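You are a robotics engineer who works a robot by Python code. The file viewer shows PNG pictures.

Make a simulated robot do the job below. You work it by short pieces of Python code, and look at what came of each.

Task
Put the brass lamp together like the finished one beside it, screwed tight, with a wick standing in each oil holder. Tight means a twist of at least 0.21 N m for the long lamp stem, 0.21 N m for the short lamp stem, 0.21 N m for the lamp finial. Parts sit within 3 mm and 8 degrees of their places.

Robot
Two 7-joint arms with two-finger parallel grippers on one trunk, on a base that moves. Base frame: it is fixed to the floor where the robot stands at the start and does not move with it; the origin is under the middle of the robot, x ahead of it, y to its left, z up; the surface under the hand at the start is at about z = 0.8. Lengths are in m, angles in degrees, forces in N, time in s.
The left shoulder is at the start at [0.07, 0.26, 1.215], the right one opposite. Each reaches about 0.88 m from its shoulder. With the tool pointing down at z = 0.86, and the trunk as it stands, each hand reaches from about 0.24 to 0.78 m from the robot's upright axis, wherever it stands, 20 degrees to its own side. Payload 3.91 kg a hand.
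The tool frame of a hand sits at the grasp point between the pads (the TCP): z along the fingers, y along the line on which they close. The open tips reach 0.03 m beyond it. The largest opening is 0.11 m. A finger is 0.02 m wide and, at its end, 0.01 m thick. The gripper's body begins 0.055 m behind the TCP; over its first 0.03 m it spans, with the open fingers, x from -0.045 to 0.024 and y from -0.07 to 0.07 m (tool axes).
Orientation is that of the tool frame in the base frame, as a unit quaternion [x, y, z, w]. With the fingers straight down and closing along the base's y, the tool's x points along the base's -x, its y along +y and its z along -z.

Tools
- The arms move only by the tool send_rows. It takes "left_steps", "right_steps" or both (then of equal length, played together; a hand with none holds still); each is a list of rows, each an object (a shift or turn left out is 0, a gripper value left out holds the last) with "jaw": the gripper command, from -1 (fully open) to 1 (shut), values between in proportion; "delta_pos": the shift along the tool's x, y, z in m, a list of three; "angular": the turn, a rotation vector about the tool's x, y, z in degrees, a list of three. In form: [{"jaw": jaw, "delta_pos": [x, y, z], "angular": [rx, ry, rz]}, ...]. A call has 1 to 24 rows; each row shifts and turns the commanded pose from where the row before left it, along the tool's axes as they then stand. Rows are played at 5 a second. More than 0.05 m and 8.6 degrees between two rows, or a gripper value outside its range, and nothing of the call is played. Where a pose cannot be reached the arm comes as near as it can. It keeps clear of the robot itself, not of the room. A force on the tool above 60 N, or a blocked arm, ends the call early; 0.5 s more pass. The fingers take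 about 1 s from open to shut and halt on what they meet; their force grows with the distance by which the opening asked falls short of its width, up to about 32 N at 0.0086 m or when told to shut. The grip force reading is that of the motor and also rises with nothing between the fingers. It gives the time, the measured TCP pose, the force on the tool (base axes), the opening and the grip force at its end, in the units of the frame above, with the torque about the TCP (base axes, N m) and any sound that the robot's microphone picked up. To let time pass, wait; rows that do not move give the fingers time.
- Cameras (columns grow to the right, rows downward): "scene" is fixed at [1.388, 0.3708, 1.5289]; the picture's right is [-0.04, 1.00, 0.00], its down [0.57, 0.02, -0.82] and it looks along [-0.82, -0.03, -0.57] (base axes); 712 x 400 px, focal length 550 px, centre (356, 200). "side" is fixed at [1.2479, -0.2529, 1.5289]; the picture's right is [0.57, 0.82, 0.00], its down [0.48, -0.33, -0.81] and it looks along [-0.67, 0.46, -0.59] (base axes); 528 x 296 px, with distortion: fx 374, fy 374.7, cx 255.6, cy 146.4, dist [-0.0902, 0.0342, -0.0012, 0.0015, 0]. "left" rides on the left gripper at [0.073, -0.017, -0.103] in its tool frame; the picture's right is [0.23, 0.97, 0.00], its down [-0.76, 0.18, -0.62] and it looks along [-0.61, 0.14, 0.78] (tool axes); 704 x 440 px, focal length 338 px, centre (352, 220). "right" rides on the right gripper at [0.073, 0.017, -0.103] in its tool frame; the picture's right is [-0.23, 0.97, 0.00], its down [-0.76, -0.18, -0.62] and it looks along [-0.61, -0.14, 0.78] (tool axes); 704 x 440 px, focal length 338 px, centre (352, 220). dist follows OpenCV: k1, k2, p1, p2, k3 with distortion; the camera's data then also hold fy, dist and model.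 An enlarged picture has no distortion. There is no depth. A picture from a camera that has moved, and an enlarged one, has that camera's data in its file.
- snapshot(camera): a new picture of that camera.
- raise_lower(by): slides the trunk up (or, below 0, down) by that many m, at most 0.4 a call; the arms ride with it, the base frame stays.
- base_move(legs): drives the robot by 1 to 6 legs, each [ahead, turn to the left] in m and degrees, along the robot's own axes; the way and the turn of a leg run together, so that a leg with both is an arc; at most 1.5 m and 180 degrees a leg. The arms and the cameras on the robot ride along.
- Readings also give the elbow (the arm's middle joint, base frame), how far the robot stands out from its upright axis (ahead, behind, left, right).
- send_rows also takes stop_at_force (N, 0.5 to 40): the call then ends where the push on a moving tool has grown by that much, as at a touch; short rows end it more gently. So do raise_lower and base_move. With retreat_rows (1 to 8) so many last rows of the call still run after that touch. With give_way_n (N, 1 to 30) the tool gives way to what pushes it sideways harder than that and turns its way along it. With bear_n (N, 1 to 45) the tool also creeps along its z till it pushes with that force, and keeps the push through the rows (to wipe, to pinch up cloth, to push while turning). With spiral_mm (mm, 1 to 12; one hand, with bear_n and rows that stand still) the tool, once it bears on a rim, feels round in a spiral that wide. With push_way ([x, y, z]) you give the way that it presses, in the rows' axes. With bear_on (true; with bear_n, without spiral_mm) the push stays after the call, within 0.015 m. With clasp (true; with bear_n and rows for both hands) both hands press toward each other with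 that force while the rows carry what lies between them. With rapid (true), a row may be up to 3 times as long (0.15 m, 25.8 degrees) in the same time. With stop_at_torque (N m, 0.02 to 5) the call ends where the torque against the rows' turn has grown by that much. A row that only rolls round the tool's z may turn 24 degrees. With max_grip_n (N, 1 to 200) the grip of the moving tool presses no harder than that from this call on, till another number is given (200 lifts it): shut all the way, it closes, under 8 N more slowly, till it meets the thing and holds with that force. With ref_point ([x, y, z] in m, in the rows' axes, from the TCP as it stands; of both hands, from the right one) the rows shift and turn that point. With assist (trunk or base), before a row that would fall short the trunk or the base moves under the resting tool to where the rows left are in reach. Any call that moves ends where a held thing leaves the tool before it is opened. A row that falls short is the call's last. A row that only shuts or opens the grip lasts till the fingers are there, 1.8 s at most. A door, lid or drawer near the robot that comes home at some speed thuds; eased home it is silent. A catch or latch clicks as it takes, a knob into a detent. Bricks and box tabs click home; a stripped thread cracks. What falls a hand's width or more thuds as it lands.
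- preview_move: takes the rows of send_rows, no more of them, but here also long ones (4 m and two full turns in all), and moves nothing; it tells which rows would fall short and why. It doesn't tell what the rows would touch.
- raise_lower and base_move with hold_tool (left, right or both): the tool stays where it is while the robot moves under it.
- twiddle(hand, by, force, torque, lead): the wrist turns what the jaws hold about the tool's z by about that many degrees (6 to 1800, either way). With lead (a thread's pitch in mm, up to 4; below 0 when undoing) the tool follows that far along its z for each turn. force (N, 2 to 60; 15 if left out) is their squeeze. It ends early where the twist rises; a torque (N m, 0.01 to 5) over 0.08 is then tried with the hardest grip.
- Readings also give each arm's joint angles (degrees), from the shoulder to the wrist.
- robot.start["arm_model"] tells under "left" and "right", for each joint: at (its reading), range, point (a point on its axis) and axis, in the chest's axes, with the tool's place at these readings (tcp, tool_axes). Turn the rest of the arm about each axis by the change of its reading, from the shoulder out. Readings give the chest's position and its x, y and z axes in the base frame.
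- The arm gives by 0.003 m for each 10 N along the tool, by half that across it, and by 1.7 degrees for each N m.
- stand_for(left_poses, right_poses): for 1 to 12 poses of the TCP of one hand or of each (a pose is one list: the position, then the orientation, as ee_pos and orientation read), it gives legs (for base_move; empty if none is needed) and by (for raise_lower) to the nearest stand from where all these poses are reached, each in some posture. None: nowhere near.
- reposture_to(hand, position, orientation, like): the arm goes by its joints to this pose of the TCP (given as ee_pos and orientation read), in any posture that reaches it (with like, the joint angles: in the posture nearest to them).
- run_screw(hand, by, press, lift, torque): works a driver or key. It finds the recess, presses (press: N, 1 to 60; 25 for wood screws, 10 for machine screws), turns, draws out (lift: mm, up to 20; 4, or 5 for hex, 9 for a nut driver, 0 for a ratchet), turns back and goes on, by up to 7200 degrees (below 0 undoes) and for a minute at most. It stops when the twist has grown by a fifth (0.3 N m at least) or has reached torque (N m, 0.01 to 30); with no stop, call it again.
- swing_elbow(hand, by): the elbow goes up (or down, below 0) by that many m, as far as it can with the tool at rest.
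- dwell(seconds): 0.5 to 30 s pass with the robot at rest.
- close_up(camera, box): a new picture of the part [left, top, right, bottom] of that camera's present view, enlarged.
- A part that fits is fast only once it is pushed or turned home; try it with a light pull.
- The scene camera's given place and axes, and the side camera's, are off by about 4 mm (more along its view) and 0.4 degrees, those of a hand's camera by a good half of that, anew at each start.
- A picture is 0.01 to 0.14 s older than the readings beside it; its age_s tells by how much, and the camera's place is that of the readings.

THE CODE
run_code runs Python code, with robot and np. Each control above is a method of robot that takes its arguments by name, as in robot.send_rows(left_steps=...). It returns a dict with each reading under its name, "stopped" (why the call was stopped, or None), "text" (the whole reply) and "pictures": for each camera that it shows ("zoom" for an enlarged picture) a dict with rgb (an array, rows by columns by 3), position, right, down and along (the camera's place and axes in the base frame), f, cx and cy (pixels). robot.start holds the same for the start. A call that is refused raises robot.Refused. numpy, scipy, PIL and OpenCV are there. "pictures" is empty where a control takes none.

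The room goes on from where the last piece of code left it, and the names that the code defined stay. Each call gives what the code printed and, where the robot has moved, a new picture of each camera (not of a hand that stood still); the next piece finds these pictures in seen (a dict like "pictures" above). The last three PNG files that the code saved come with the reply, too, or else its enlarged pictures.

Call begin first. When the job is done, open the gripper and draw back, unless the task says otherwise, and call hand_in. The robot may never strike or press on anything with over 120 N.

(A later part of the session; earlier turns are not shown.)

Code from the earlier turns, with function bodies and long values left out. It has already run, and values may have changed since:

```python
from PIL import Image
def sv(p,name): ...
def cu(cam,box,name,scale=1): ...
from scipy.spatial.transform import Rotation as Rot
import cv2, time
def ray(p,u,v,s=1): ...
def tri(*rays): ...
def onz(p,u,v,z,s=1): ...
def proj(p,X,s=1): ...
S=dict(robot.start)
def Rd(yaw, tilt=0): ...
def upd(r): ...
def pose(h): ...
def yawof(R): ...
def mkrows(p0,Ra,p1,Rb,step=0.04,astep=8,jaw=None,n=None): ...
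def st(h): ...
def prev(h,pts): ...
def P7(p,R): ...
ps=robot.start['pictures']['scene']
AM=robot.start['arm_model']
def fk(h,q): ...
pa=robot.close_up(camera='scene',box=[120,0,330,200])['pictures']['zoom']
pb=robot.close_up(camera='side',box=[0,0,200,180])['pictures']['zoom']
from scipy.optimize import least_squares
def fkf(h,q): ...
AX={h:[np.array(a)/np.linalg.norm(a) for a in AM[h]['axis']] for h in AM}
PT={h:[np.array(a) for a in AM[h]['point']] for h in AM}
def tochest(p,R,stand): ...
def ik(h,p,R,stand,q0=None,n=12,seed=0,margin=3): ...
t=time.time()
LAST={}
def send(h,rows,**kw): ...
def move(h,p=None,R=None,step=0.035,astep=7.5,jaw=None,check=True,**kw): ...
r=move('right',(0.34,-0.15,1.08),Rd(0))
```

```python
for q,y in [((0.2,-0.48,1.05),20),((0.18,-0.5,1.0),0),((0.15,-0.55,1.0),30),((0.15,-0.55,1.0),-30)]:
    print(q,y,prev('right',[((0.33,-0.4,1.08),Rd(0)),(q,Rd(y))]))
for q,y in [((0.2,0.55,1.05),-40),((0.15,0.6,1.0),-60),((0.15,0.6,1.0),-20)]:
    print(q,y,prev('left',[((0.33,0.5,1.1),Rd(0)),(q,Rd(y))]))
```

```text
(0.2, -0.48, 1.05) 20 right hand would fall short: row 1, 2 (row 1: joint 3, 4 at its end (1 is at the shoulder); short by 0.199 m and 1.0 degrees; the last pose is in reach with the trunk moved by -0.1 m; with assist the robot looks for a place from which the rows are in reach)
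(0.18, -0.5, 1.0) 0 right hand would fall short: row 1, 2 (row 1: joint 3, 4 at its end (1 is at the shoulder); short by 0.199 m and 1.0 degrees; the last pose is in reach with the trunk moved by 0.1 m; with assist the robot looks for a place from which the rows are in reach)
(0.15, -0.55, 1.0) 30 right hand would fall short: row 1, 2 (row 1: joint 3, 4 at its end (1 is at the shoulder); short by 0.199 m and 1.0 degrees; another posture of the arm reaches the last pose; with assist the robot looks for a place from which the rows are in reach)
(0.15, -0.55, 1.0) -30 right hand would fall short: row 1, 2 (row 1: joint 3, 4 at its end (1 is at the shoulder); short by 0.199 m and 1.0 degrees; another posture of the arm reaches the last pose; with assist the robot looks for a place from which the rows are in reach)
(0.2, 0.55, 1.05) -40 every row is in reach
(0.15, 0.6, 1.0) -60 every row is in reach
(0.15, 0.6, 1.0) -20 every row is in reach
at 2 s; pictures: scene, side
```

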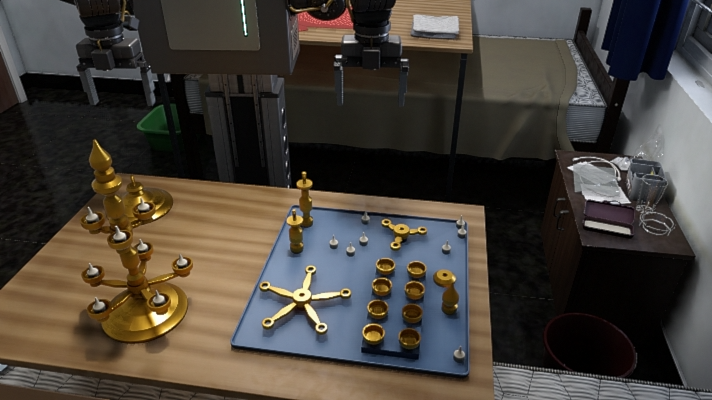

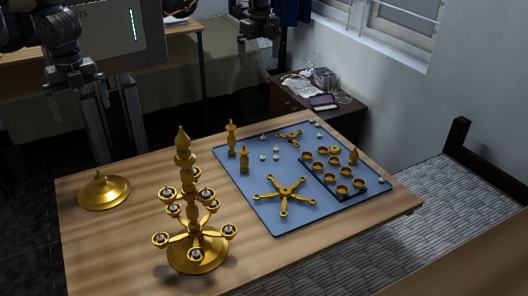

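```python
move('left',(0.33,0.5,1.1),Rd(0)); move('left',(0.15,0.6,1.0),Rd(-70,15)); st('left')
p=robot.snapshot(camera='left')['pictures']['left']
im=(255*(p['rgb']/255.)**0.5).astype(np.uint8); Image.fromarray(im).rotate(180).resize((1056,660)).save('a.png')
print({k:v for k,v in p.items() if k!='rgb'})
```

```text
left t 6.4 p [0.1492 0.5991 0.9983] yaw -70.0 z [-0.09   0.245 -0.965] F [-0.7, -0.1, 0.3] T [0.02, -0.01, 0.04] open 0.1101 g 0.0 J [27.3, 125.0, -56.3, 139.2, -62.9, -6.6, 46.2] stop None
{'position': array([0.1182, 0.6348, 1.1178]), 'right': array([0.8413, 0.5374, 0.0578]), 'down': array([ 0.4728, -0.7835,  0.4033]), 'along': array([ 0.2621, -0.3119, -0.9132]), 'f': 338.4, 'cx': 352.0, 'cy': 220.0, 'age_s': 0.051}
at 6 s; pictures: scene, left, side, a.png
```

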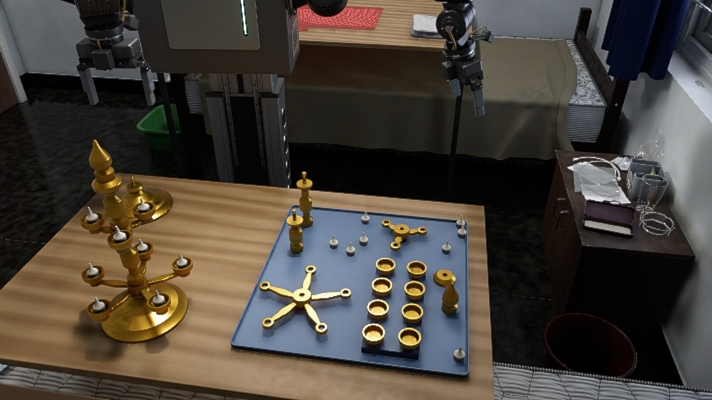

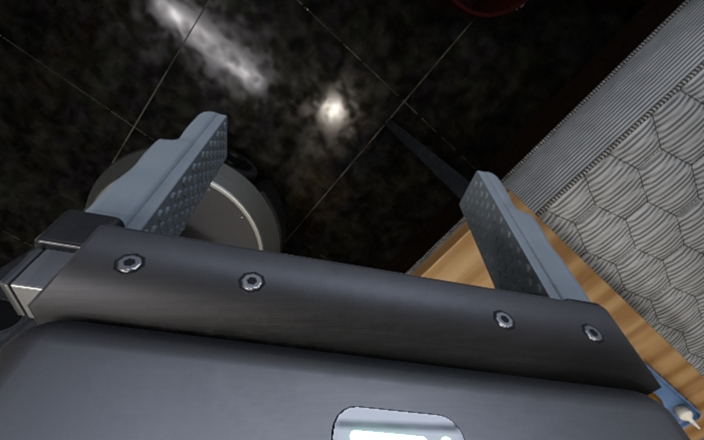

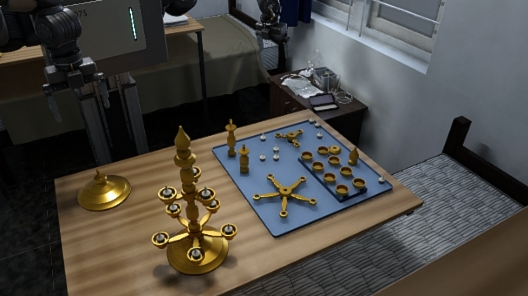

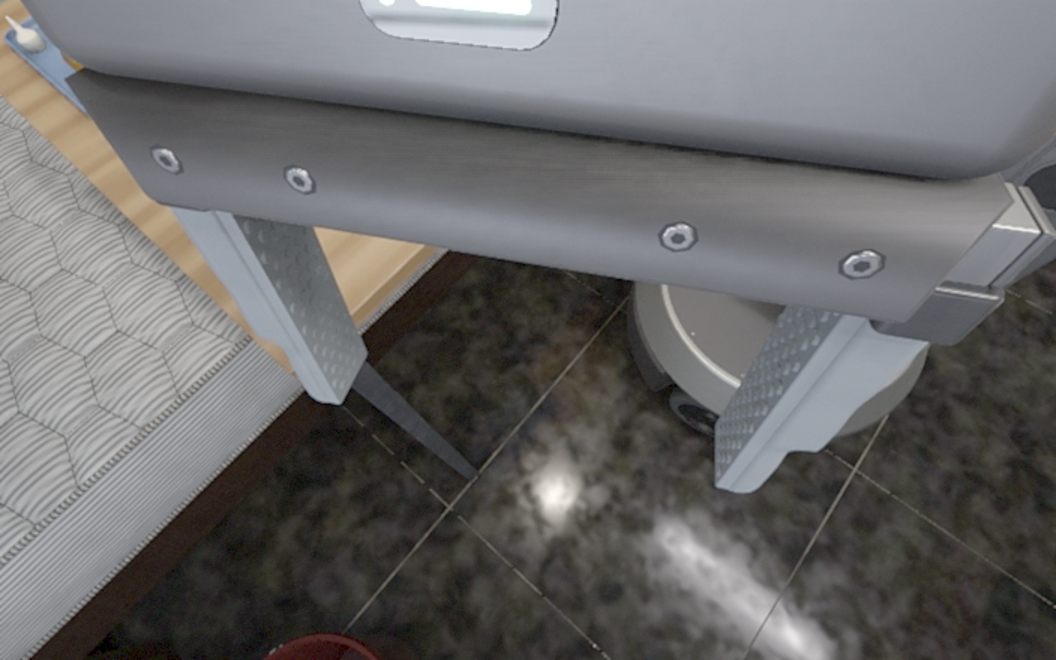

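```python
move('left',(0.17,0.55,1.0),Rd(-70,-20)); st('left')
p=robot.snapshot(camera='left')['pictures']['left']
im=(255*(p['rgb']/255.)**0.5).astype(np.uint8); Image.fromarray(im).rotate(180).resize((1056,660)).save('a.png')
pl=p
```

```text
left t 7.9 p [0.1716 0.5511 0.9985] yaw -70.0 z [ 0.119 -0.324 -0.939] F [0.1, 0.2, 0.1] T [-0.01, 0.07, -0.02] open 0.1101 g 0.1 J [43.0, 127.8, -72.0, 127.8, -46.7, 26.1, 30.1] stop None
at 8 s; pictures: scene, left, side, a.png
```

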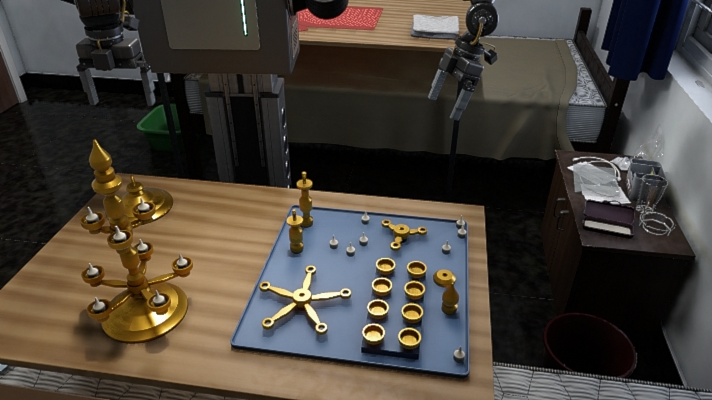

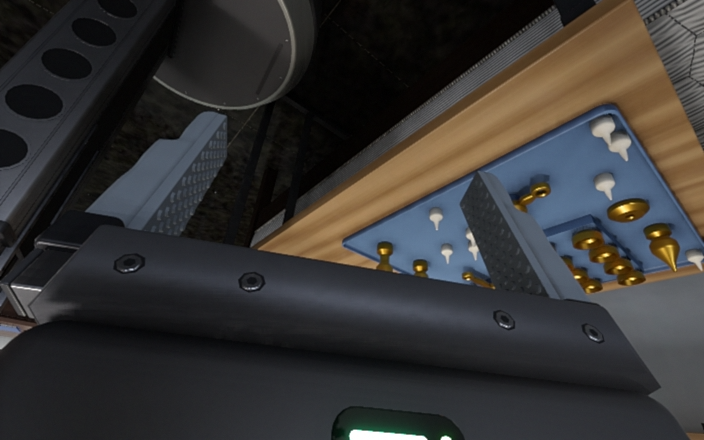

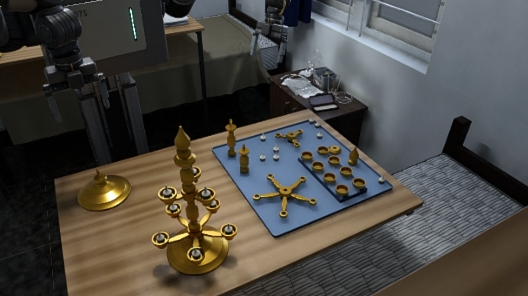

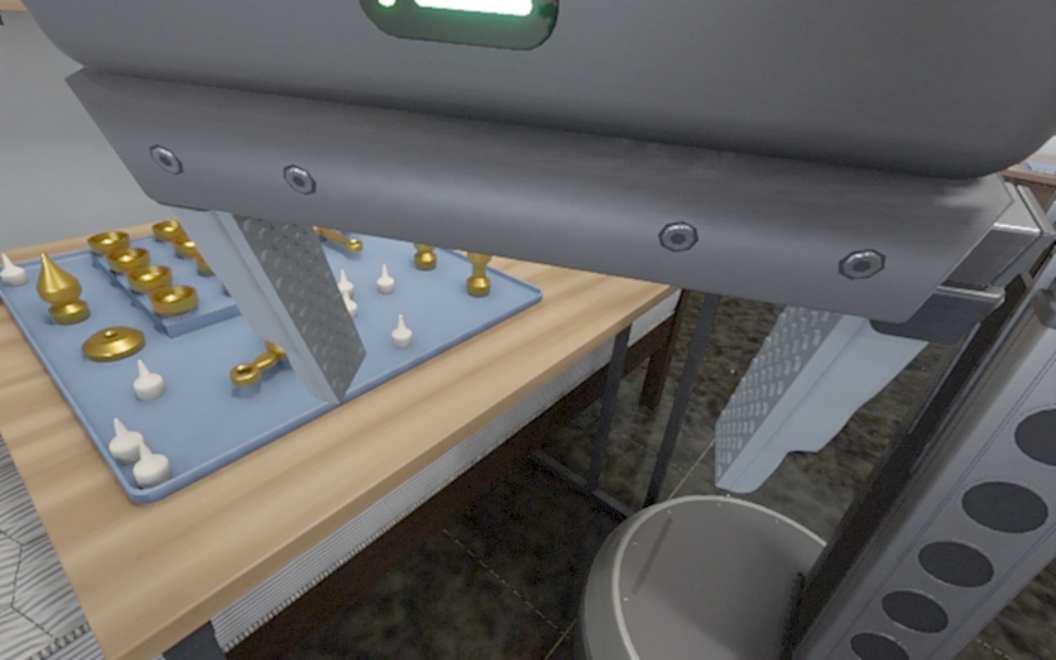

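```python
for uv,z in [((650,515),0),((593,492),0),((535,455),0),((648,408),0),((400,590),0.2),((400,590),0.3),((520,470),0.2),((520,470),0.3),((590,640),0.2),((700,497),0.3),((620,600),0.3)]:
    print(uv,onz(pl,1056-uv[0],660-uv[1],z,1.5))
# reach map of the right arm, tool down, elbow-up branch
def ikq(h,p,R,stand,q0,margin=4,w=0.002):
    pc,Rc=tochest(p,R,stand); rg=np.array(AM[h]['range'],float); mid=rg.mean(1); hw=(rg[:,1]-rg[:,0])/2
    def f(q):
        a,B,_=fkf(h,q); return np.r_[(a-pc)*100,cv2.Rodrigues(Rc.T@B)[0].ravel()*20,0.05*((q-mid)/hw)[:6]**3]
    r=least_squares(f,np.clip(q0,rg[:,0]+margin+.1,rg[:,1]-margin-.1),bounds=(rg[:,0]+margin,rg[:,1]-margin),max_nfev=60)
    return r.x,np.linalg.norm(r.fun[:6])
q0=np.array([100,30,-90,110,-65,10,0.])
for dz in [-0.55,-0.36,-0.2]:
  print('dz',dz)
  for y in [0.1,0,-0.1,-0.2,-0.3,-0.4,-0.5]:
    s=''
    for x in [0.25,0.3,0.4,0.5,0.6,0.65,0.7]:
        q,e=ikq('right',(x,y,dz),Rd(-150),(0,0,0,0),q0)
        s+=(' %4d/%4d/%4d'%(q[1],q[3],q[4]) if e<0.1 else '       -       ')
    print('%5.1f'%y,s)
```

```text
(650, 515) [ 0.2448 -0.3018  0.    ]
(593, 492) [ 0.3995 -0.2812  0.    ]
(535, 455) [ 0.5965 -0.3026  0.    ]
(648, 408) [ 0.4048 -0.7079  0.    ]
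(400, 590) [0.5302 0.2904 0.2   ]
(400, 590) [0.4832 0.3308 0.3   ]
(520, 470) [ 0.5108 -0.0668  0.2   ]
(520, 470) [0.4661 0.0145 0.3   ]
(590, 640) [0.2141 0.1747 0.2   ]
(700, 497) [ 0.1437 -0.1372  0.3   ]
(620, 600) [0.1908 0.1463 0.3   ]
dz -0.55
  0.1   -18/  78/ -73  -18/  72/ -69  -18/  53/ -65       -              -              -              -       
  0.0    -4/  97/ -74   -3/  91/ -69   -1/  75/ -67   -6/  47/ -66       -              -              -       
 -0.1    11/ 109/ -73   10/ 104/ -62   13/  88/ -66    8/  64/ -66  -10/  24/ -50       -              -       
 -0.2    27/ 117/ -60   29/ 111/ -63   28/  95/ -63   20/  74/ -55    6/  32/ -60       -              -       
 -0.3    49/ 118/ -53   47/ 112/ -55   42/  96/ -58   33/  75/ -57   17/  36/ -58       -              -       
 -0.4    64/ 113/ -41   61/ 108/ -45   53/  92/ -53   42/  69/ -56   20/  25/ -55       -              -       
 -0.5    74/ 104/ -31   69/  99/ -36   60/  82/ -47   46/  56/ -56       -              -              -       
dz -0.36
  0.1        -              -         -17/  86/ -69  -18/  61/ -70       -              -              -       
  0.0   -16/ 128/ -67   -9/ 121/ -69   -2/ 104/ -72   -2/  82/ -70  -11/  46/ -71       -              -       
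 -0.1        -           3/ 135/ -66   12/ 117/ -71   12/  94/ -71    5/  64/ -69   -3/  38/ -72       -       
 -0.2        -              -          29/ 123/ -72   26/ 101/ -69   18/  71/ -72   10/  49/ -73   -4/  22/ -58
 -0.3        -              -          46/ 124/ -72   39/ 102/ -69   29/  72/ -71   21/  50/ -72    5/  26/ -56
 -0.4        -          70/ 137/ -72   61/ 119/ -68   51/  96/ -69   38/  65/ -72   26/  41/ -72       -       
 -0.5    92/ 131/ -69   85/ 124/ -70   71/ 108/ -66   58/  86/ -66   41/  50/ -72   25/  28/ -58       -       
dz -0.2
  0.1        -         -18/ 112/ -63  -15/  95/ -67  -17/  71/ -71       -              -              -       
  0.0   -11/ 137/ -56   -6/ 130/ -57    0/ 113/ -68    0/  89/ -78   -9/  60/ -69  -18/  43/ -55       -       
 -0.1        -              -          15/ 126/ -73   12/ 103/ -68    5/  73/ -73   -2/  53/ -71       -       
 -0.2        -              -          29/ 133/ -66   26/ 109/ -70   18/  80/ -74   11/  58/ -79   -1/  38/ -65
 -0.3        -              -          45/ 134/ -70   39/ 110/ -73   29/  81/ -74   21/  60/ -78    7/  36/ -68
 -0.4        -              -          59/ 128/ -75   49/ 104/ -74   37/  73/ -78   27/  53/ -76       -       
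 -0.5        -              -          68/ 115/ -79   57/  92/ -79   39/  62/ -73   26/  34/ -73       -
at 8 s; pictures: none, as the robot has not moved
```

```python
print(onz(ps,472,52,0.8),onz(ps,300,44,0.8),onz(ps,556,150,0.6))
move('left',(0.3,0.48,1.1),Rd(-60)); st('left')
move('right',(0.42,-0.15,1.08),Rd(-30)); st('right')
r=upd(robot.raise_lower(by=0.08))
r=upd(robot.base_move(legs=[[0,57],[0.2385,0]])); print(r['text'])
```

```text
[-0.6888  0.7383  0.8   ] [-0.7557  0.0667  0.8   ] [-0.2888  0.9949  0.6   ]
left t 9.7 p [0.2995 0.4804 1.1019] yaw -59.8 z [-0.004  0.    -1.   ] F [0.8, 0.8, -0.4] T [-0.02, 0.0, 0.02] open 0.1101 g 0.1 J [4.3, 127.6, -4.6, 135.5, -62.1, 25.7, 79.1] stop None
right t 11.0 p [ 0.4211 -0.1516  1.0798] yaw -29.8 z [ 0.005 -0.003 -1.   ] F [0.2, 0.1, 1.1] T [0.0, -0.01, 0.0] open 0.11 g 0.1 J [122.4, 23.4, -105.7, 125.4, -70.9, 22.6, -138.5] stop None
clock: 17.1
left_ee_pos: [-0.1182, 0.7091, 1.1823]
left_orientation: [0.021, 1.0, 0.003, -0.001]
left_contact_force: [0.1, -0.3, -0.2]
left_torque: [0.02, -0.04, 0.01]
left_opening: 0.1101
left_grasp_force: 0.1
left_joint angles: [4.8, 128.0, -4.9, 135.5, -61.9, 26.1, 78.9]
left_elbow: [-0.3007, 0.5724, 1.5249]
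right_ee_pos: [0.48, 0.4721, 1.1621]
right_orientation: [-0.24, 0.971, 0.003, 0.005]
right_contact_force: [-0.7, -0.3, -0.1]
right_torque: [0.0, -0.03, 0.02]
right_opening: 0.11
right_grasp_force: 0.1
right_joint angles: [123.3, 23.3, -106.4, 125.5, -70.1, 22.9, -138.5]
right_elbow: [0.6507, 0.3133, 1.4834]
trunk travel left (down, up): [-0.803, 0.137]
robot x, y, heading: [0.1265, 0.1969, 57.6]
stands out: [0.465, 0.284, 0.644, 0.451]
chest position: [0.1275, 0.1992, 1.2928]
chest axes: [[0.5373, 0.8434, 0.0028], [-0.8434, 0.5373, -0.0001], [-0.0016, -0.0023, 1.0]]
at 17 s; pictures: scene, right, left, side
```

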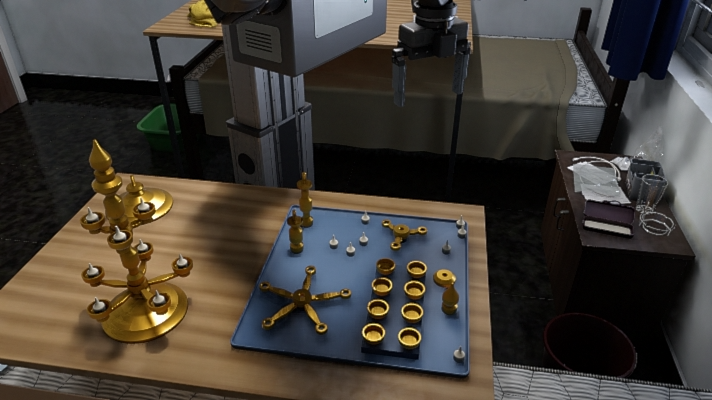

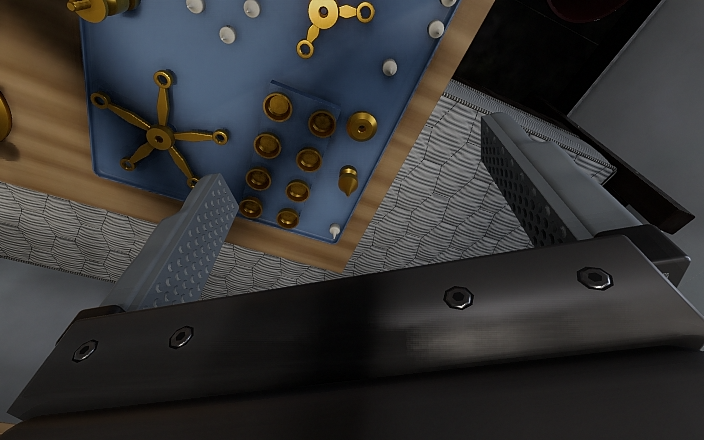

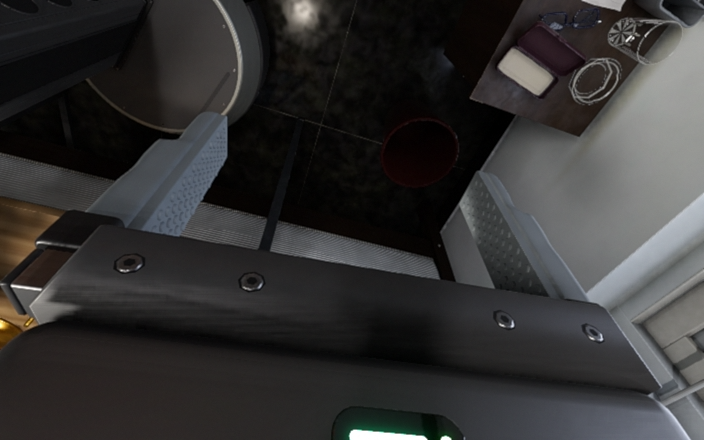

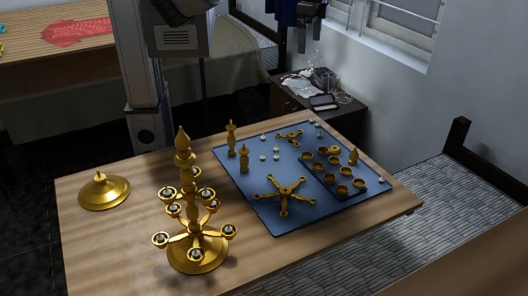

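```python
import pickle,os
VIEWS=[]
def zoom(cam,box):
    r=robot.close_up(camera=cam,box=[int(round(b)) for b in box]); return r['pictures']['zoom']
def grab(h,tiles=((0,0,352,220),(176,0,528,220),(352,0,704,220),(176,90,528,310))):
    r=upd(robot.snapshot(camera=h)); p,R=pose(h)
    v={'h':h,'p':p,'R':R,'full':r['pictures'][h],'z':[zoom(h,b) for b in tiles]}
    return v
def turn(h,yaw,p=None,tilt=0):
    # roll about z by way of the given unwrapped yaw difference
    pass
def yawmove(h,dyaw,p=None,**kw):
    p0,Ra=pose(h); y0=yawof(Ra); p=p0 if p is None else np.array(p,float)
    k=int(np.ceil(abs(dyaw)/150)) or 1
    for i in range(1,k+1):
        r=move(h,p0+(p-p0)*i/k,Rd(y0+dyaw*i/k),**kw)
    return r
move('right',(0.53,0.41,1.0),Rd(30)); st('right'); VIEWS.append(grab('right'))
for y in [-30,-90,-150,-210]:
    move('right',(0.53,0.41,1.0),Rd(y)); st('right'); VIEWS.append(grab('right'))
W=Image.new('RGB',(1408,1320))
for i,v in enumerate(VIEWS): W.paste(Image.fromarray(v['full']['rgb']),((i%2)*704,(i//2)*440))
W.save('a.png')
print(S['right_orientation'],S['right_ee_pos'])
for v in VIEWS:
    f=v['full']; print(v['R'].inv().apply(f['position']-v['p']),v['R'].inv().apply(f['along']),v['R'].inv().apply(f['right']),f['f'],[(z['f'],z['cx'],z['cy']) for z in v['z']])
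```

```text
right t 18.9 p [0.5299 0.4117 0.9993] yaw 29.9 z [-0.003 -0.003 -1.   ] F [-0.4, 0.5, -0.5] T [-0.02, -0.01, 0.01] open 0.11 g 0.0 J [103.5, 32.7, -118.1, 131.8, -66.8, -4.7, -147.3] stop None
right t 20.9 p [0.5307 0.4105 0.9993] yaw -30.0 z [ 0.004  0.001 -1.   ] F [-0.2, 0.8, 0.2] T [-0.02, 0.02, 0.03] open 0.11 g 0.0 J [103.7, 32.8, -117.5, 132.6, -67.7, -4.7, -86.4] stop None
right t 23.0 p [0.5297 0.4094 0.9993] yaw -90.0 z [-0.003 -0.003 -1.   ] F [0.1, 0.7, 0.3] T [0.03, 0.0, -0.01] open 0.11 g 0.1 J [104.0, 33.1, -117.6, 132.7, -67.2, -4.3, -26.6] stop None
right t 25.3 p [0.5319 0.4106 1.0009] yaw -149.9 z [-0.003  0.005 -1.   ] F [0.5, 1.0, -0.5] T [0.0, -0.02, 0.0] open 0.11 g 0.1 J [104.1, 32.9, -118.1, 132.4, -66.8, -4.6, 32.9] stop None
right t 28.3 p [0.5276 0.4113 1.0016] yaw 150.1 z [ 0.003 -0.005 -1.   ] F [0.2, 0.2, -0.3] T [-0.04, -0.02, 0.01] open 0.11 g 0.1 J [104.5, 31.9, -118.4, 132.8, -66.8, -4.4, 94.3] stop None
[0.966, -0.258, 0.002, 0.002] [0.5276, 0.4113, 1.0016]
[ 0.0726  0.0174 -0.1035] [-0.607  -0.1395  0.7824] [-0.2248  0.9745 -0.0006] 338.4 [(676.8, 704.0, 440.0), (676.8, 352.0, 440.0), (676.8, 0.0, 440.0), (676.8, 352.0, 260.0)]
[ 0.0719  0.0166 -0.1036] [-0.6072 -0.1406  0.7819] [-0.2262  0.9741 -0.0006] 338.4 [(676.8, 704.0, 440.0), (676.8, 352.0, 440.0), (676.8, 0.0, 440.0), (676.8, 352.0, 260.0)]
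[ 0.0723  0.0173 -0.1038] [-0.6047 -0.1418  0.7838] [-0.2261  0.9741  0.0019] 338.4 [(676.8, 704.0, 440.0), (676.8, 352.0, 440.0), (676.8, 0.0, 440.0), (676.8, 352.0, 260.0)]
[ 0.0718  0.0168 -0.1033] [-0.6071 -0.1402  0.7821] [-0.2268  0.9739 -0.0015] 338.4 [(676.8, 704.0, 440.0), (676.8, 352.0, 440.0), (676.8, 0.0, 440.0), (676.8, 352.0, 260.0)]
[ 0.0746  0.0192 -0.1026] [-0.6076 -0.1434  0.7812] [-0.2277  0.9738  0.0016] 338.4 [(676.8, 704.0, 440.0), (676.8, 352.0, 440.0), (676.8, 0.0, 440.0), (676.8, 352.0, 260.0)]
at 28 s; pictures: scene, right, side, a.png
```

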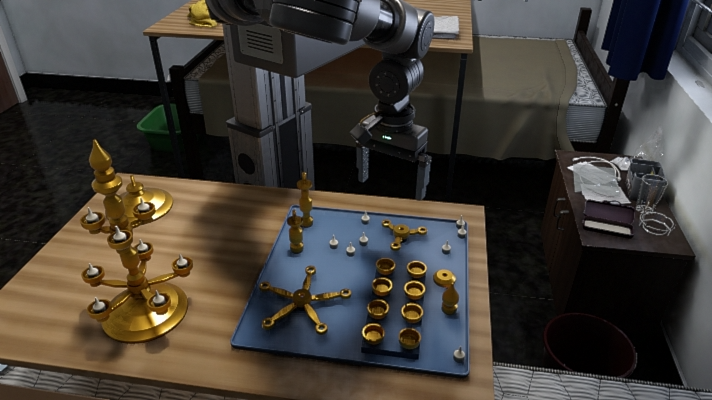

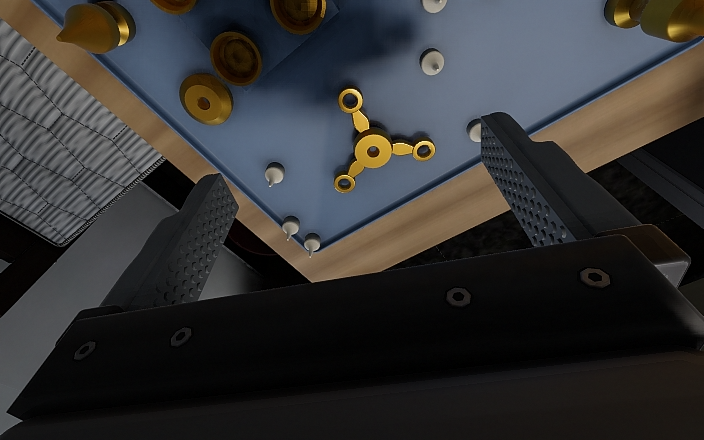

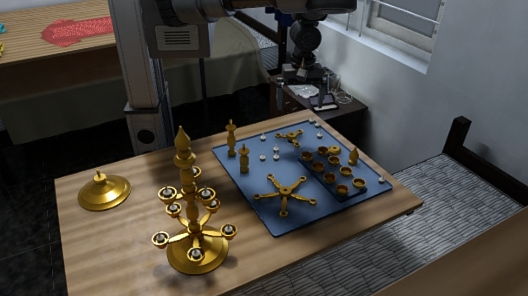

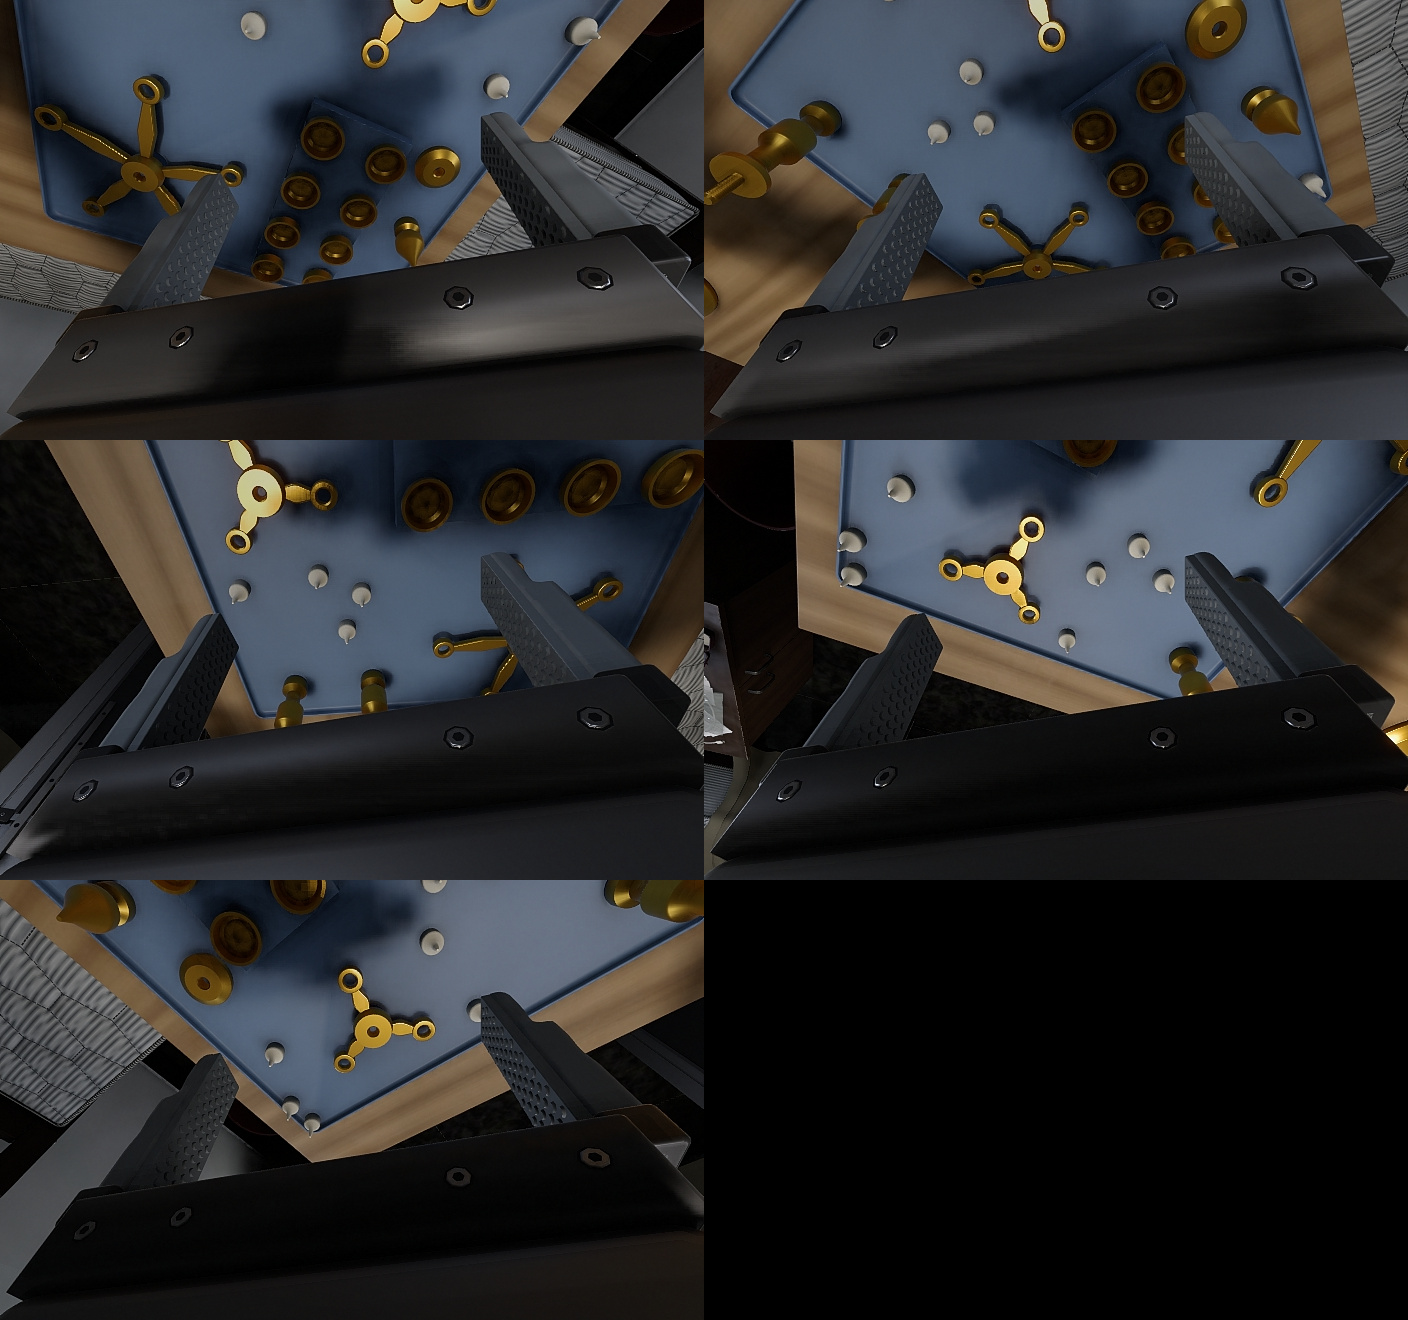

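```python
from PIL import ImageDraw
def ortho(p,c,half=0.025,res=0.0002):
    n=int(round(2*half/res)); g=(np.arange(n)+0.5)*res-half
    X=np.stack([c[0]+g[None,:]+0*g[:,None],c[1]-g[:,None]+0*g[None,:],np.full((n,n),c[2])],-1)
    uv=proj(p,X).astype(np.float32)-0.5
    return cv2.remap(p['rgb'],uv[...,0],uv[...,1],cv2.INTER_CUBIC)
def best(v,X,m=40):
    b=None;bs=-1e9
    for z in v['z']:
        u,w=proj(z,X); H,Wd=z['rgb'].shape[:2]; s=min(u,w,Wd-u,H-w)
        if s>bs: b,bs=z,s
    return b if bs>m else v['full']
def sheet(ims,cols,name):
    h=max(i.shape[0] for i in ims);w=max(i.shape[1] for i in ims); rows=(len(ims)+cols-1)//cols
    W=Image.new('RGB',(w*cols,h*rows))
    for k,i in enumerate(ims): W.paste(Image.fromarray(i),((k%cols)*w,(k//cols)*h))
    W.save(name)
def gam(im,g=0.6): return (255*(im/255.)**g).astype(np.uint8)
def cross(im,col=(255,0,0)):
    im=im.copy();h,w=im.shape[:2]; im[h//2,::4]=col; im[::4,w//2]=col; return im
F={'hub3':(0.4682,0.432,0.8287),'r3c':(0.5123,0.4187,0.8205),'collar':(0.5941,0.5113,0.8158),'cup0':(0.5844,0.3979,0.831),'hub5':(0.6704,0.2461,0.828)}
ims=[cross(gam(ortho(best(v,X),X,0.027))) for k,X in F.items() for v in VIEWS]
sheet(ims,5,'a.png')
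```

```text
at 28 s; pictures: a.png
```

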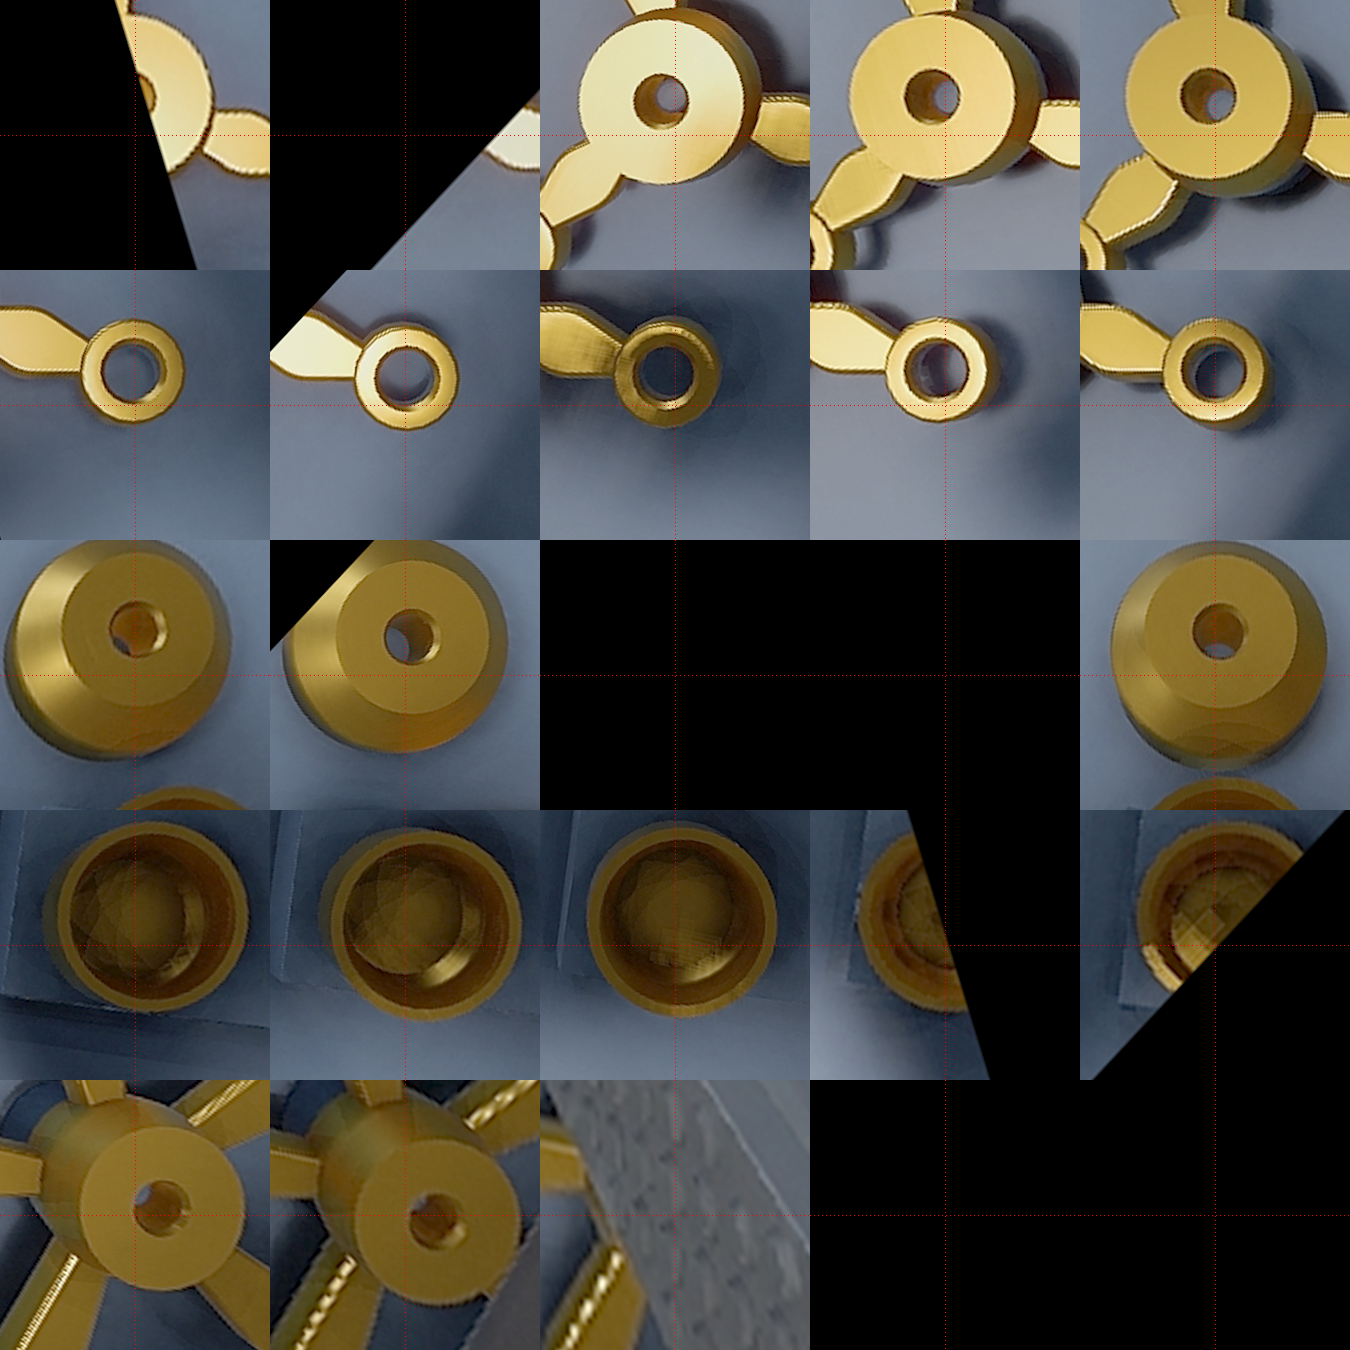

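```python
from scipy.optimize import minimize
from scipy.ndimage import map_coordinates
def findcirc(p,c,radii,search=0.010,res=0.0002,srange=(0.94,1.06),sig=1.3,arc=None,cap=7.0):
    half=max(radii)*1.1+search+0.002
    im=ortho(p,c,half,res); n=im.shape[0]; half=n*res/2
    g=255*(im.astype(np.float32)/255)**0.6
    g=cv2.GaussianBlur(g,(0,0),sig)
    gx=cv2.Sobel(g,cv2.CV_32F,1,0,ksize=3)/8; gy=cv2.Sobel(g,cv2.CV_32F,0,1,ksize=3)/8
    A=(gx*gx).sum(-1);B=(gx*gy).sum(-1);C=(gy*gy).sum(-1)
    th=np.linspace(0,2*np.pi,120,endpoint=False) if arc is None else np.radians(np.linspace(arc[0],arc[1],90))
    co,si=np.cos(th),-np.sin(th)
    def sc(x,y,s,order=1):
        t=0
        for r in radii:
            X=np.asarray(x)[...,None]+r*s/res*co; Y=np.asarray(y)[...,None]+r*s/res*si
            a,b,cc=[map_coordinates(M,[Y,X],order=order) for M in (A,B,C)]
            rad=np.sqrt(np.maximum(a*co*co+2*b*co*si+cc*si*si,0)); tan=np.sqrt(np.maximum(a*si*si-2*b*co*si+cc*co*co,0))
            e=np.maximum(rad-0.7*tan,0)
            t=t+np.log1p(e/cap).mean(-1)
        return t/len(radii)
    k=int(search/res); gg=np.arange(-k,k+1,2.0)+(n-1)/2; X,Y=np.meshgrid(gg,gg); bs=-1
    for s in np.arange(srange[0],srange[1]+1e-6,0.02):
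        M=sc(X,Y,s,0); i=np.unravel_index(M.argmax(),M.shape)
        if M[i]>bs: bs=M[i];b=[X[i],Y[i],s*50]
    r=minimize(lambda v:-sc(v[0],v[1],np.clip(v[2]/50,*srange)),b,method='Nelder-Mead',options={'xatol':0.02,'fatol':1e-5,'initial_simplex':np.array(b)+np.r_[np.zeros((1,3)),np.eye(3)*0.8]})
    x,y,s=r.x; s=float(np.clip(s/50,*srange))
    Xw=np.array([c[0]+(x+0.5)*res-half,c[1]-((y+0.5)*res-half),c[2]])
    o=gam(im).copy()
    for rr in radii:
        for a,b2 in zip(co[::3],si[::3]):
            xx,yy=int(round(x+rr*s/res*a)),int(round(y+rr*s/res*b2))
            if 0<=xx<n and 0<=yy<n:o[yy,xx]=(255,0,255)
    cv2.drawMarker(o,(int(round(x)),int(round(y))),(255,0,0),cv2.MARKER_CROSS,7,1)
    return Xw,s,-r.fun,o
RAD={'hub':[0.0165,0.0055],'ring':[0.0101,0.0065],'collar':[0.0152,0.0055],'cup':[0.019,0.0165]}
FE={'hub3':('hub',(0.467,0.439,0.8287)),'r3a':('ring',(0.435,0.407,0.8205)),'r3b':('ring',(0.458,0.4835,0.8205)),'r3c':('ring',(0.512,0.4255,0.8205)),
'collar':('collar',(0.595,0.52,0.8158)),'hub5':('hub',(0.675,0.248,0.828)),'r5a':('ring',(0.593,0.257,0.82)),'r5b':('ring',(0.657,0.328,0.82)),'r5e':('ring',(0.643,0.176,0.82)),
'cup0':('cup',(0.587,0.403,0.831)),'cup1':('cup',(0.645,0.396,0.831)),'cup2':('cup',(0.703,0.389,0.831)),'cup4':('cup',(0.595,0.463,0.831)),'cup5':('cup',(0.653,0.456,0.831))}
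MASK=np.zeros((440,704),np.uint8)
cv2.fillPoly(MASK,[np.array([(0,440),(0,400),(75,310),(100,305),(155,225),(180,210),(200,175),(222,170),(242,205),(203,296),(532,245),(478,160),(480,113),(502,108),(530,136),(556,140),(640,215),(704,255),(704,440)])],1)
def visible(v,X,r):
    th=np.linspace(0,6.28,16); P=np.array(X)+r*np.c_[np.cos(th),np.sin(th),0*th]; uv=proj(v['full'],P)
    if (uv[:,0]<1).any() or (uv[:,0]>702).any() or (uv[:,1]<1).any() or (uv[:,1]>438).any(): return False
    return not MASK[uv[:,1].astype(int),uv[:,0].astype(int)].any()
OBS=[];ims=[]
for i,v in enumerate(VIEWS):
    for k,(t,X) in FE.items():
        if not visible(v,X,RAD[t][0]+0.001): continue
        p=best(v,X); Xw,s,q,o=findcirc(p,X,RAD[t],search=0.007)
        OBS.append((i,k,proj(v['full'],Xw),s,q)); o=cv2.resize(o,(170,170),interpolation=cv2.INTER_AREA); cv2.putText(o,'%d %s'%(i,k),(2,14),0,0.45,(255,255,255));ims.append(o)
        print(i,k,Xw,round(s,3),round(q,2))
sheet(ims,8,'a.png')
```

```text
0 r3c [0.5121 0.4256 0.8205] 1.016 1.59
0 collar [0.5947 0.5204 0.8158] 1.013 0.99
0 hub5 [0.6758 0.2474 0.828 ] 1.0 0.95
0 r5a [0.5938 0.255  0.82  ] 1.026 1.33
0 r5e [0.643  0.1723 0.82  ] 1.029 1.04
0 cup0 [0.588  0.4035 0.831 ] 1.004 1.04
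0 cup1 [0.6473 0.3961 0.831 ] 1.004 1.09
0 cup2 [0.7066 0.3886 0.831 ] 1.004 0.93
0 cup4 [0.5958 0.4649 0.831 ] 1.003 0.93
0 cup5 [0.6551 0.4574 0.831 ] 1.003 0.93
1 r3c [0.5127 0.4239 0.8205] 0.99 1.84
1 collar [0.5956 0.5188 0.8158] 1.011 1.12
1 r5a [0.5944 0.2529 0.82  ] 1.035 1.07
1 r5b [0.6585 0.3254 0.82  ] 1.035 1.12
1 r5e [0.6442 0.1692 0.82  ] 1.002 0.78
1 cup0 [0.5886 0.4016 0.831 ] 1.004 1.03
1 cup1 [0.6481 0.394  0.831 ] 1.007 1.11
1 cup2 [0.7077 0.3863 0.831 ] 1.008 0.97
1 cup4 [0.5965 0.4629 0.831 ] 1.005 0.94
2 hub3 [0.4654 0.4387 0.8287] 0.996 2.07
2 r3a [0.4309 0.4067 0.8205] 0.986 1.77
2 r3c [0.5104 0.4243 0.8205] 0.997 1.13
2 r5a [0.5919 0.2534 0.82  ] 1.035 1.22
2 cup0 [0.5859 0.4024 0.831 ] 1.001 0.97
2 cup1 [0.6451 0.3948 0.831 ] 1.003 1.12
2 cup2 [0.7044 0.3872 0.831 ] 1.004 1.1
3 hub3 [0.4656 0.4396 0.8287] 0.997 1.94
3 r3a [0.4307 0.4075 0.8205] 1.019 1.63
3 r3b [0.4553 0.4856 0.8205] 1.008 1.68
3 r3c [0.5107 0.4256 0.8205] 0.989 1.97
3 r5a [0.5919 0.2549 0.82  ] 1.026 1.53
4 hub3 [0.4669 0.4398 0.8287] 1.002 1.8
4 r3a [0.432  0.4078 0.8205] 1.011 1.65
4 r3b [0.4563 0.486  0.8205] 1.024 1.56
4 r3c [0.5121 0.4258 0.8205] 1.011 1.77
4 collar [0.5952 0.52   0.8158] 1.008 1.05
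4 cup4 [0.5955 0.4649 0.831 ] 1.0 0.9
at 28 s; pictures: a.png
```

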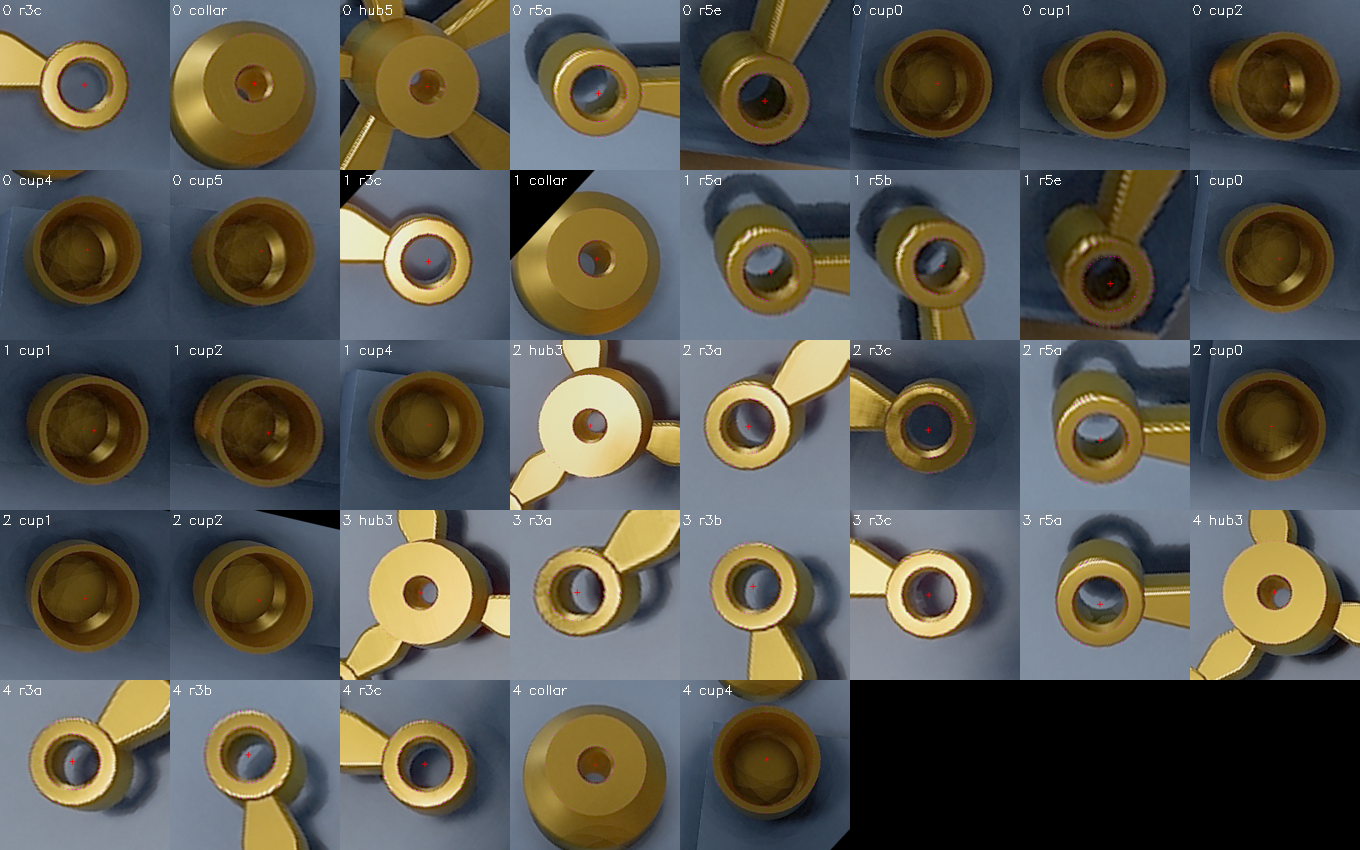

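```python
for q,y,t in [((0.55,0.44,0.93),-150,0),((0.54,0.44,0.95),-90,20),((0.52,0.40,0.97),-30,20),((0.58,0.33,1.0),-20,-10),((0.62,0.3,0.95),-30,0),((0.6,0.42,0.95),20,0),((0.5,0.4,1.08),20,12)]:
    try:
        move('right',q,Rd(y,t)); st('right'); VIEWS.append(grab('right'))
    except RuntimeError as e: print(q,e)
for i,v in enumerate(VIEWS):
    if i<5: continue
    for k,(t,X) in FE.items():
        if not visible(v,X,RAD[t][0]+0.001): continue
        p=best(v,X); Xw,s,q,o=findcirc(p,X,RAD[t],search=0.007)
        OBS.append((i,k,proj(v['full'],Xw),s,q))
print(len(OBS))
Image.new('RGB',(8,8)).save('a.png')
```

```text
right t 30.2 p [0.5504 0.4394 0.9285] yaw -150.0 z [ 0.002 -0.001 -1.   ] F [0.1, -0.1, -0.1] T [0.0, 0.0, 0.0] open 0.11 g 0.1 J [95.4, 30.8, -122.0, 119.0, -62.2, -9.5, 22.0] stop None
right t 32.5 p [0.5397 0.44   0.9505] yaw -90.2 z [ 0.002  0.344 -0.939] F [0.0, 0.4, 0.1] T [0.0, 0.04, 0.01] open 0.11 g 0.0 J [95.8, 39.6, -123.5, 132.7, -51.2, -32.4, -39.7] stop None
right t 34.8 p [0.5215 0.3978 0.9707] yaw -29.7 z [-0.299  0.169 -0.939] F [0.8, 0.9, -0.2] T [0.0, -0.03, 0.0] open 0.11 g 0.1 J [97.8, 48.8, -120.8, 131.6, -47.9, -6.7, -107.0] stop None
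right t 36.2 p [0.5788 0.3314 0.9999] yaw -20.1 z [ 0.159 -0.061 -0.985] F [0.2, -0.5, -0.1] T [0.0, 0.0, 0.02] open 0.11 g 0.1 J [109.0, 36.8, -128.5, 142.8, -71.1, -11.4, -92.5] stop None
right t 37.3 p [0.6198 0.3001 0.949 ] yaw -29.9 z [ 0.001  0.004 -1.   ] F [0.4, -0.5, -0.8] T [0.04, 0.02, -0.03] open 0.11 g 0.0 J [100.4, 57.8, -126.5, 134.3, -65.6, -14.9, -111.2] stop None
right t 39.4 p [0.6014 0.4214 0.9504] yaw 19.8 z [ 0.003 -0.006 -1.   ] F [-0.1, 0.2, 0.2] T [-0.02, 0.02, 0.01] open 0.11 g 0.0 J [97.8, 39.2, -121.5, 118.4, -64.0, -6.7, -156.5] stop None
right t 40.8 p [0.4997 0.3974 1.0803] yaw 19.7 z [-0.193 -0.066 -0.979] F [0.0, 0.0, -0.2] T [0.01, 0.03, 0.01] open 0.11 g 0.1 J [112.3, 38.1, -110.2, 135.2, -64.9, 16.4, -135.3] stop None
82
at 41 s; pictures: scene, right, side, a.png
```

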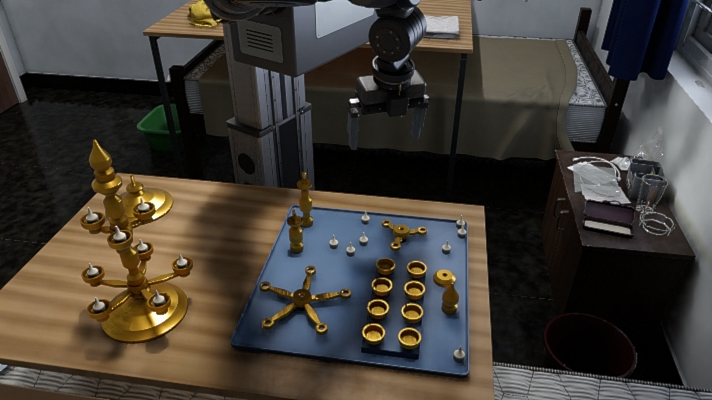

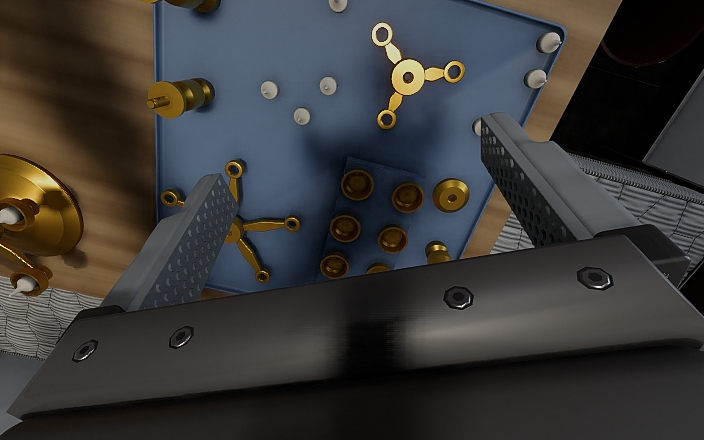

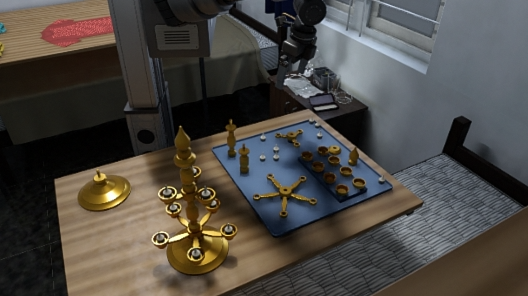

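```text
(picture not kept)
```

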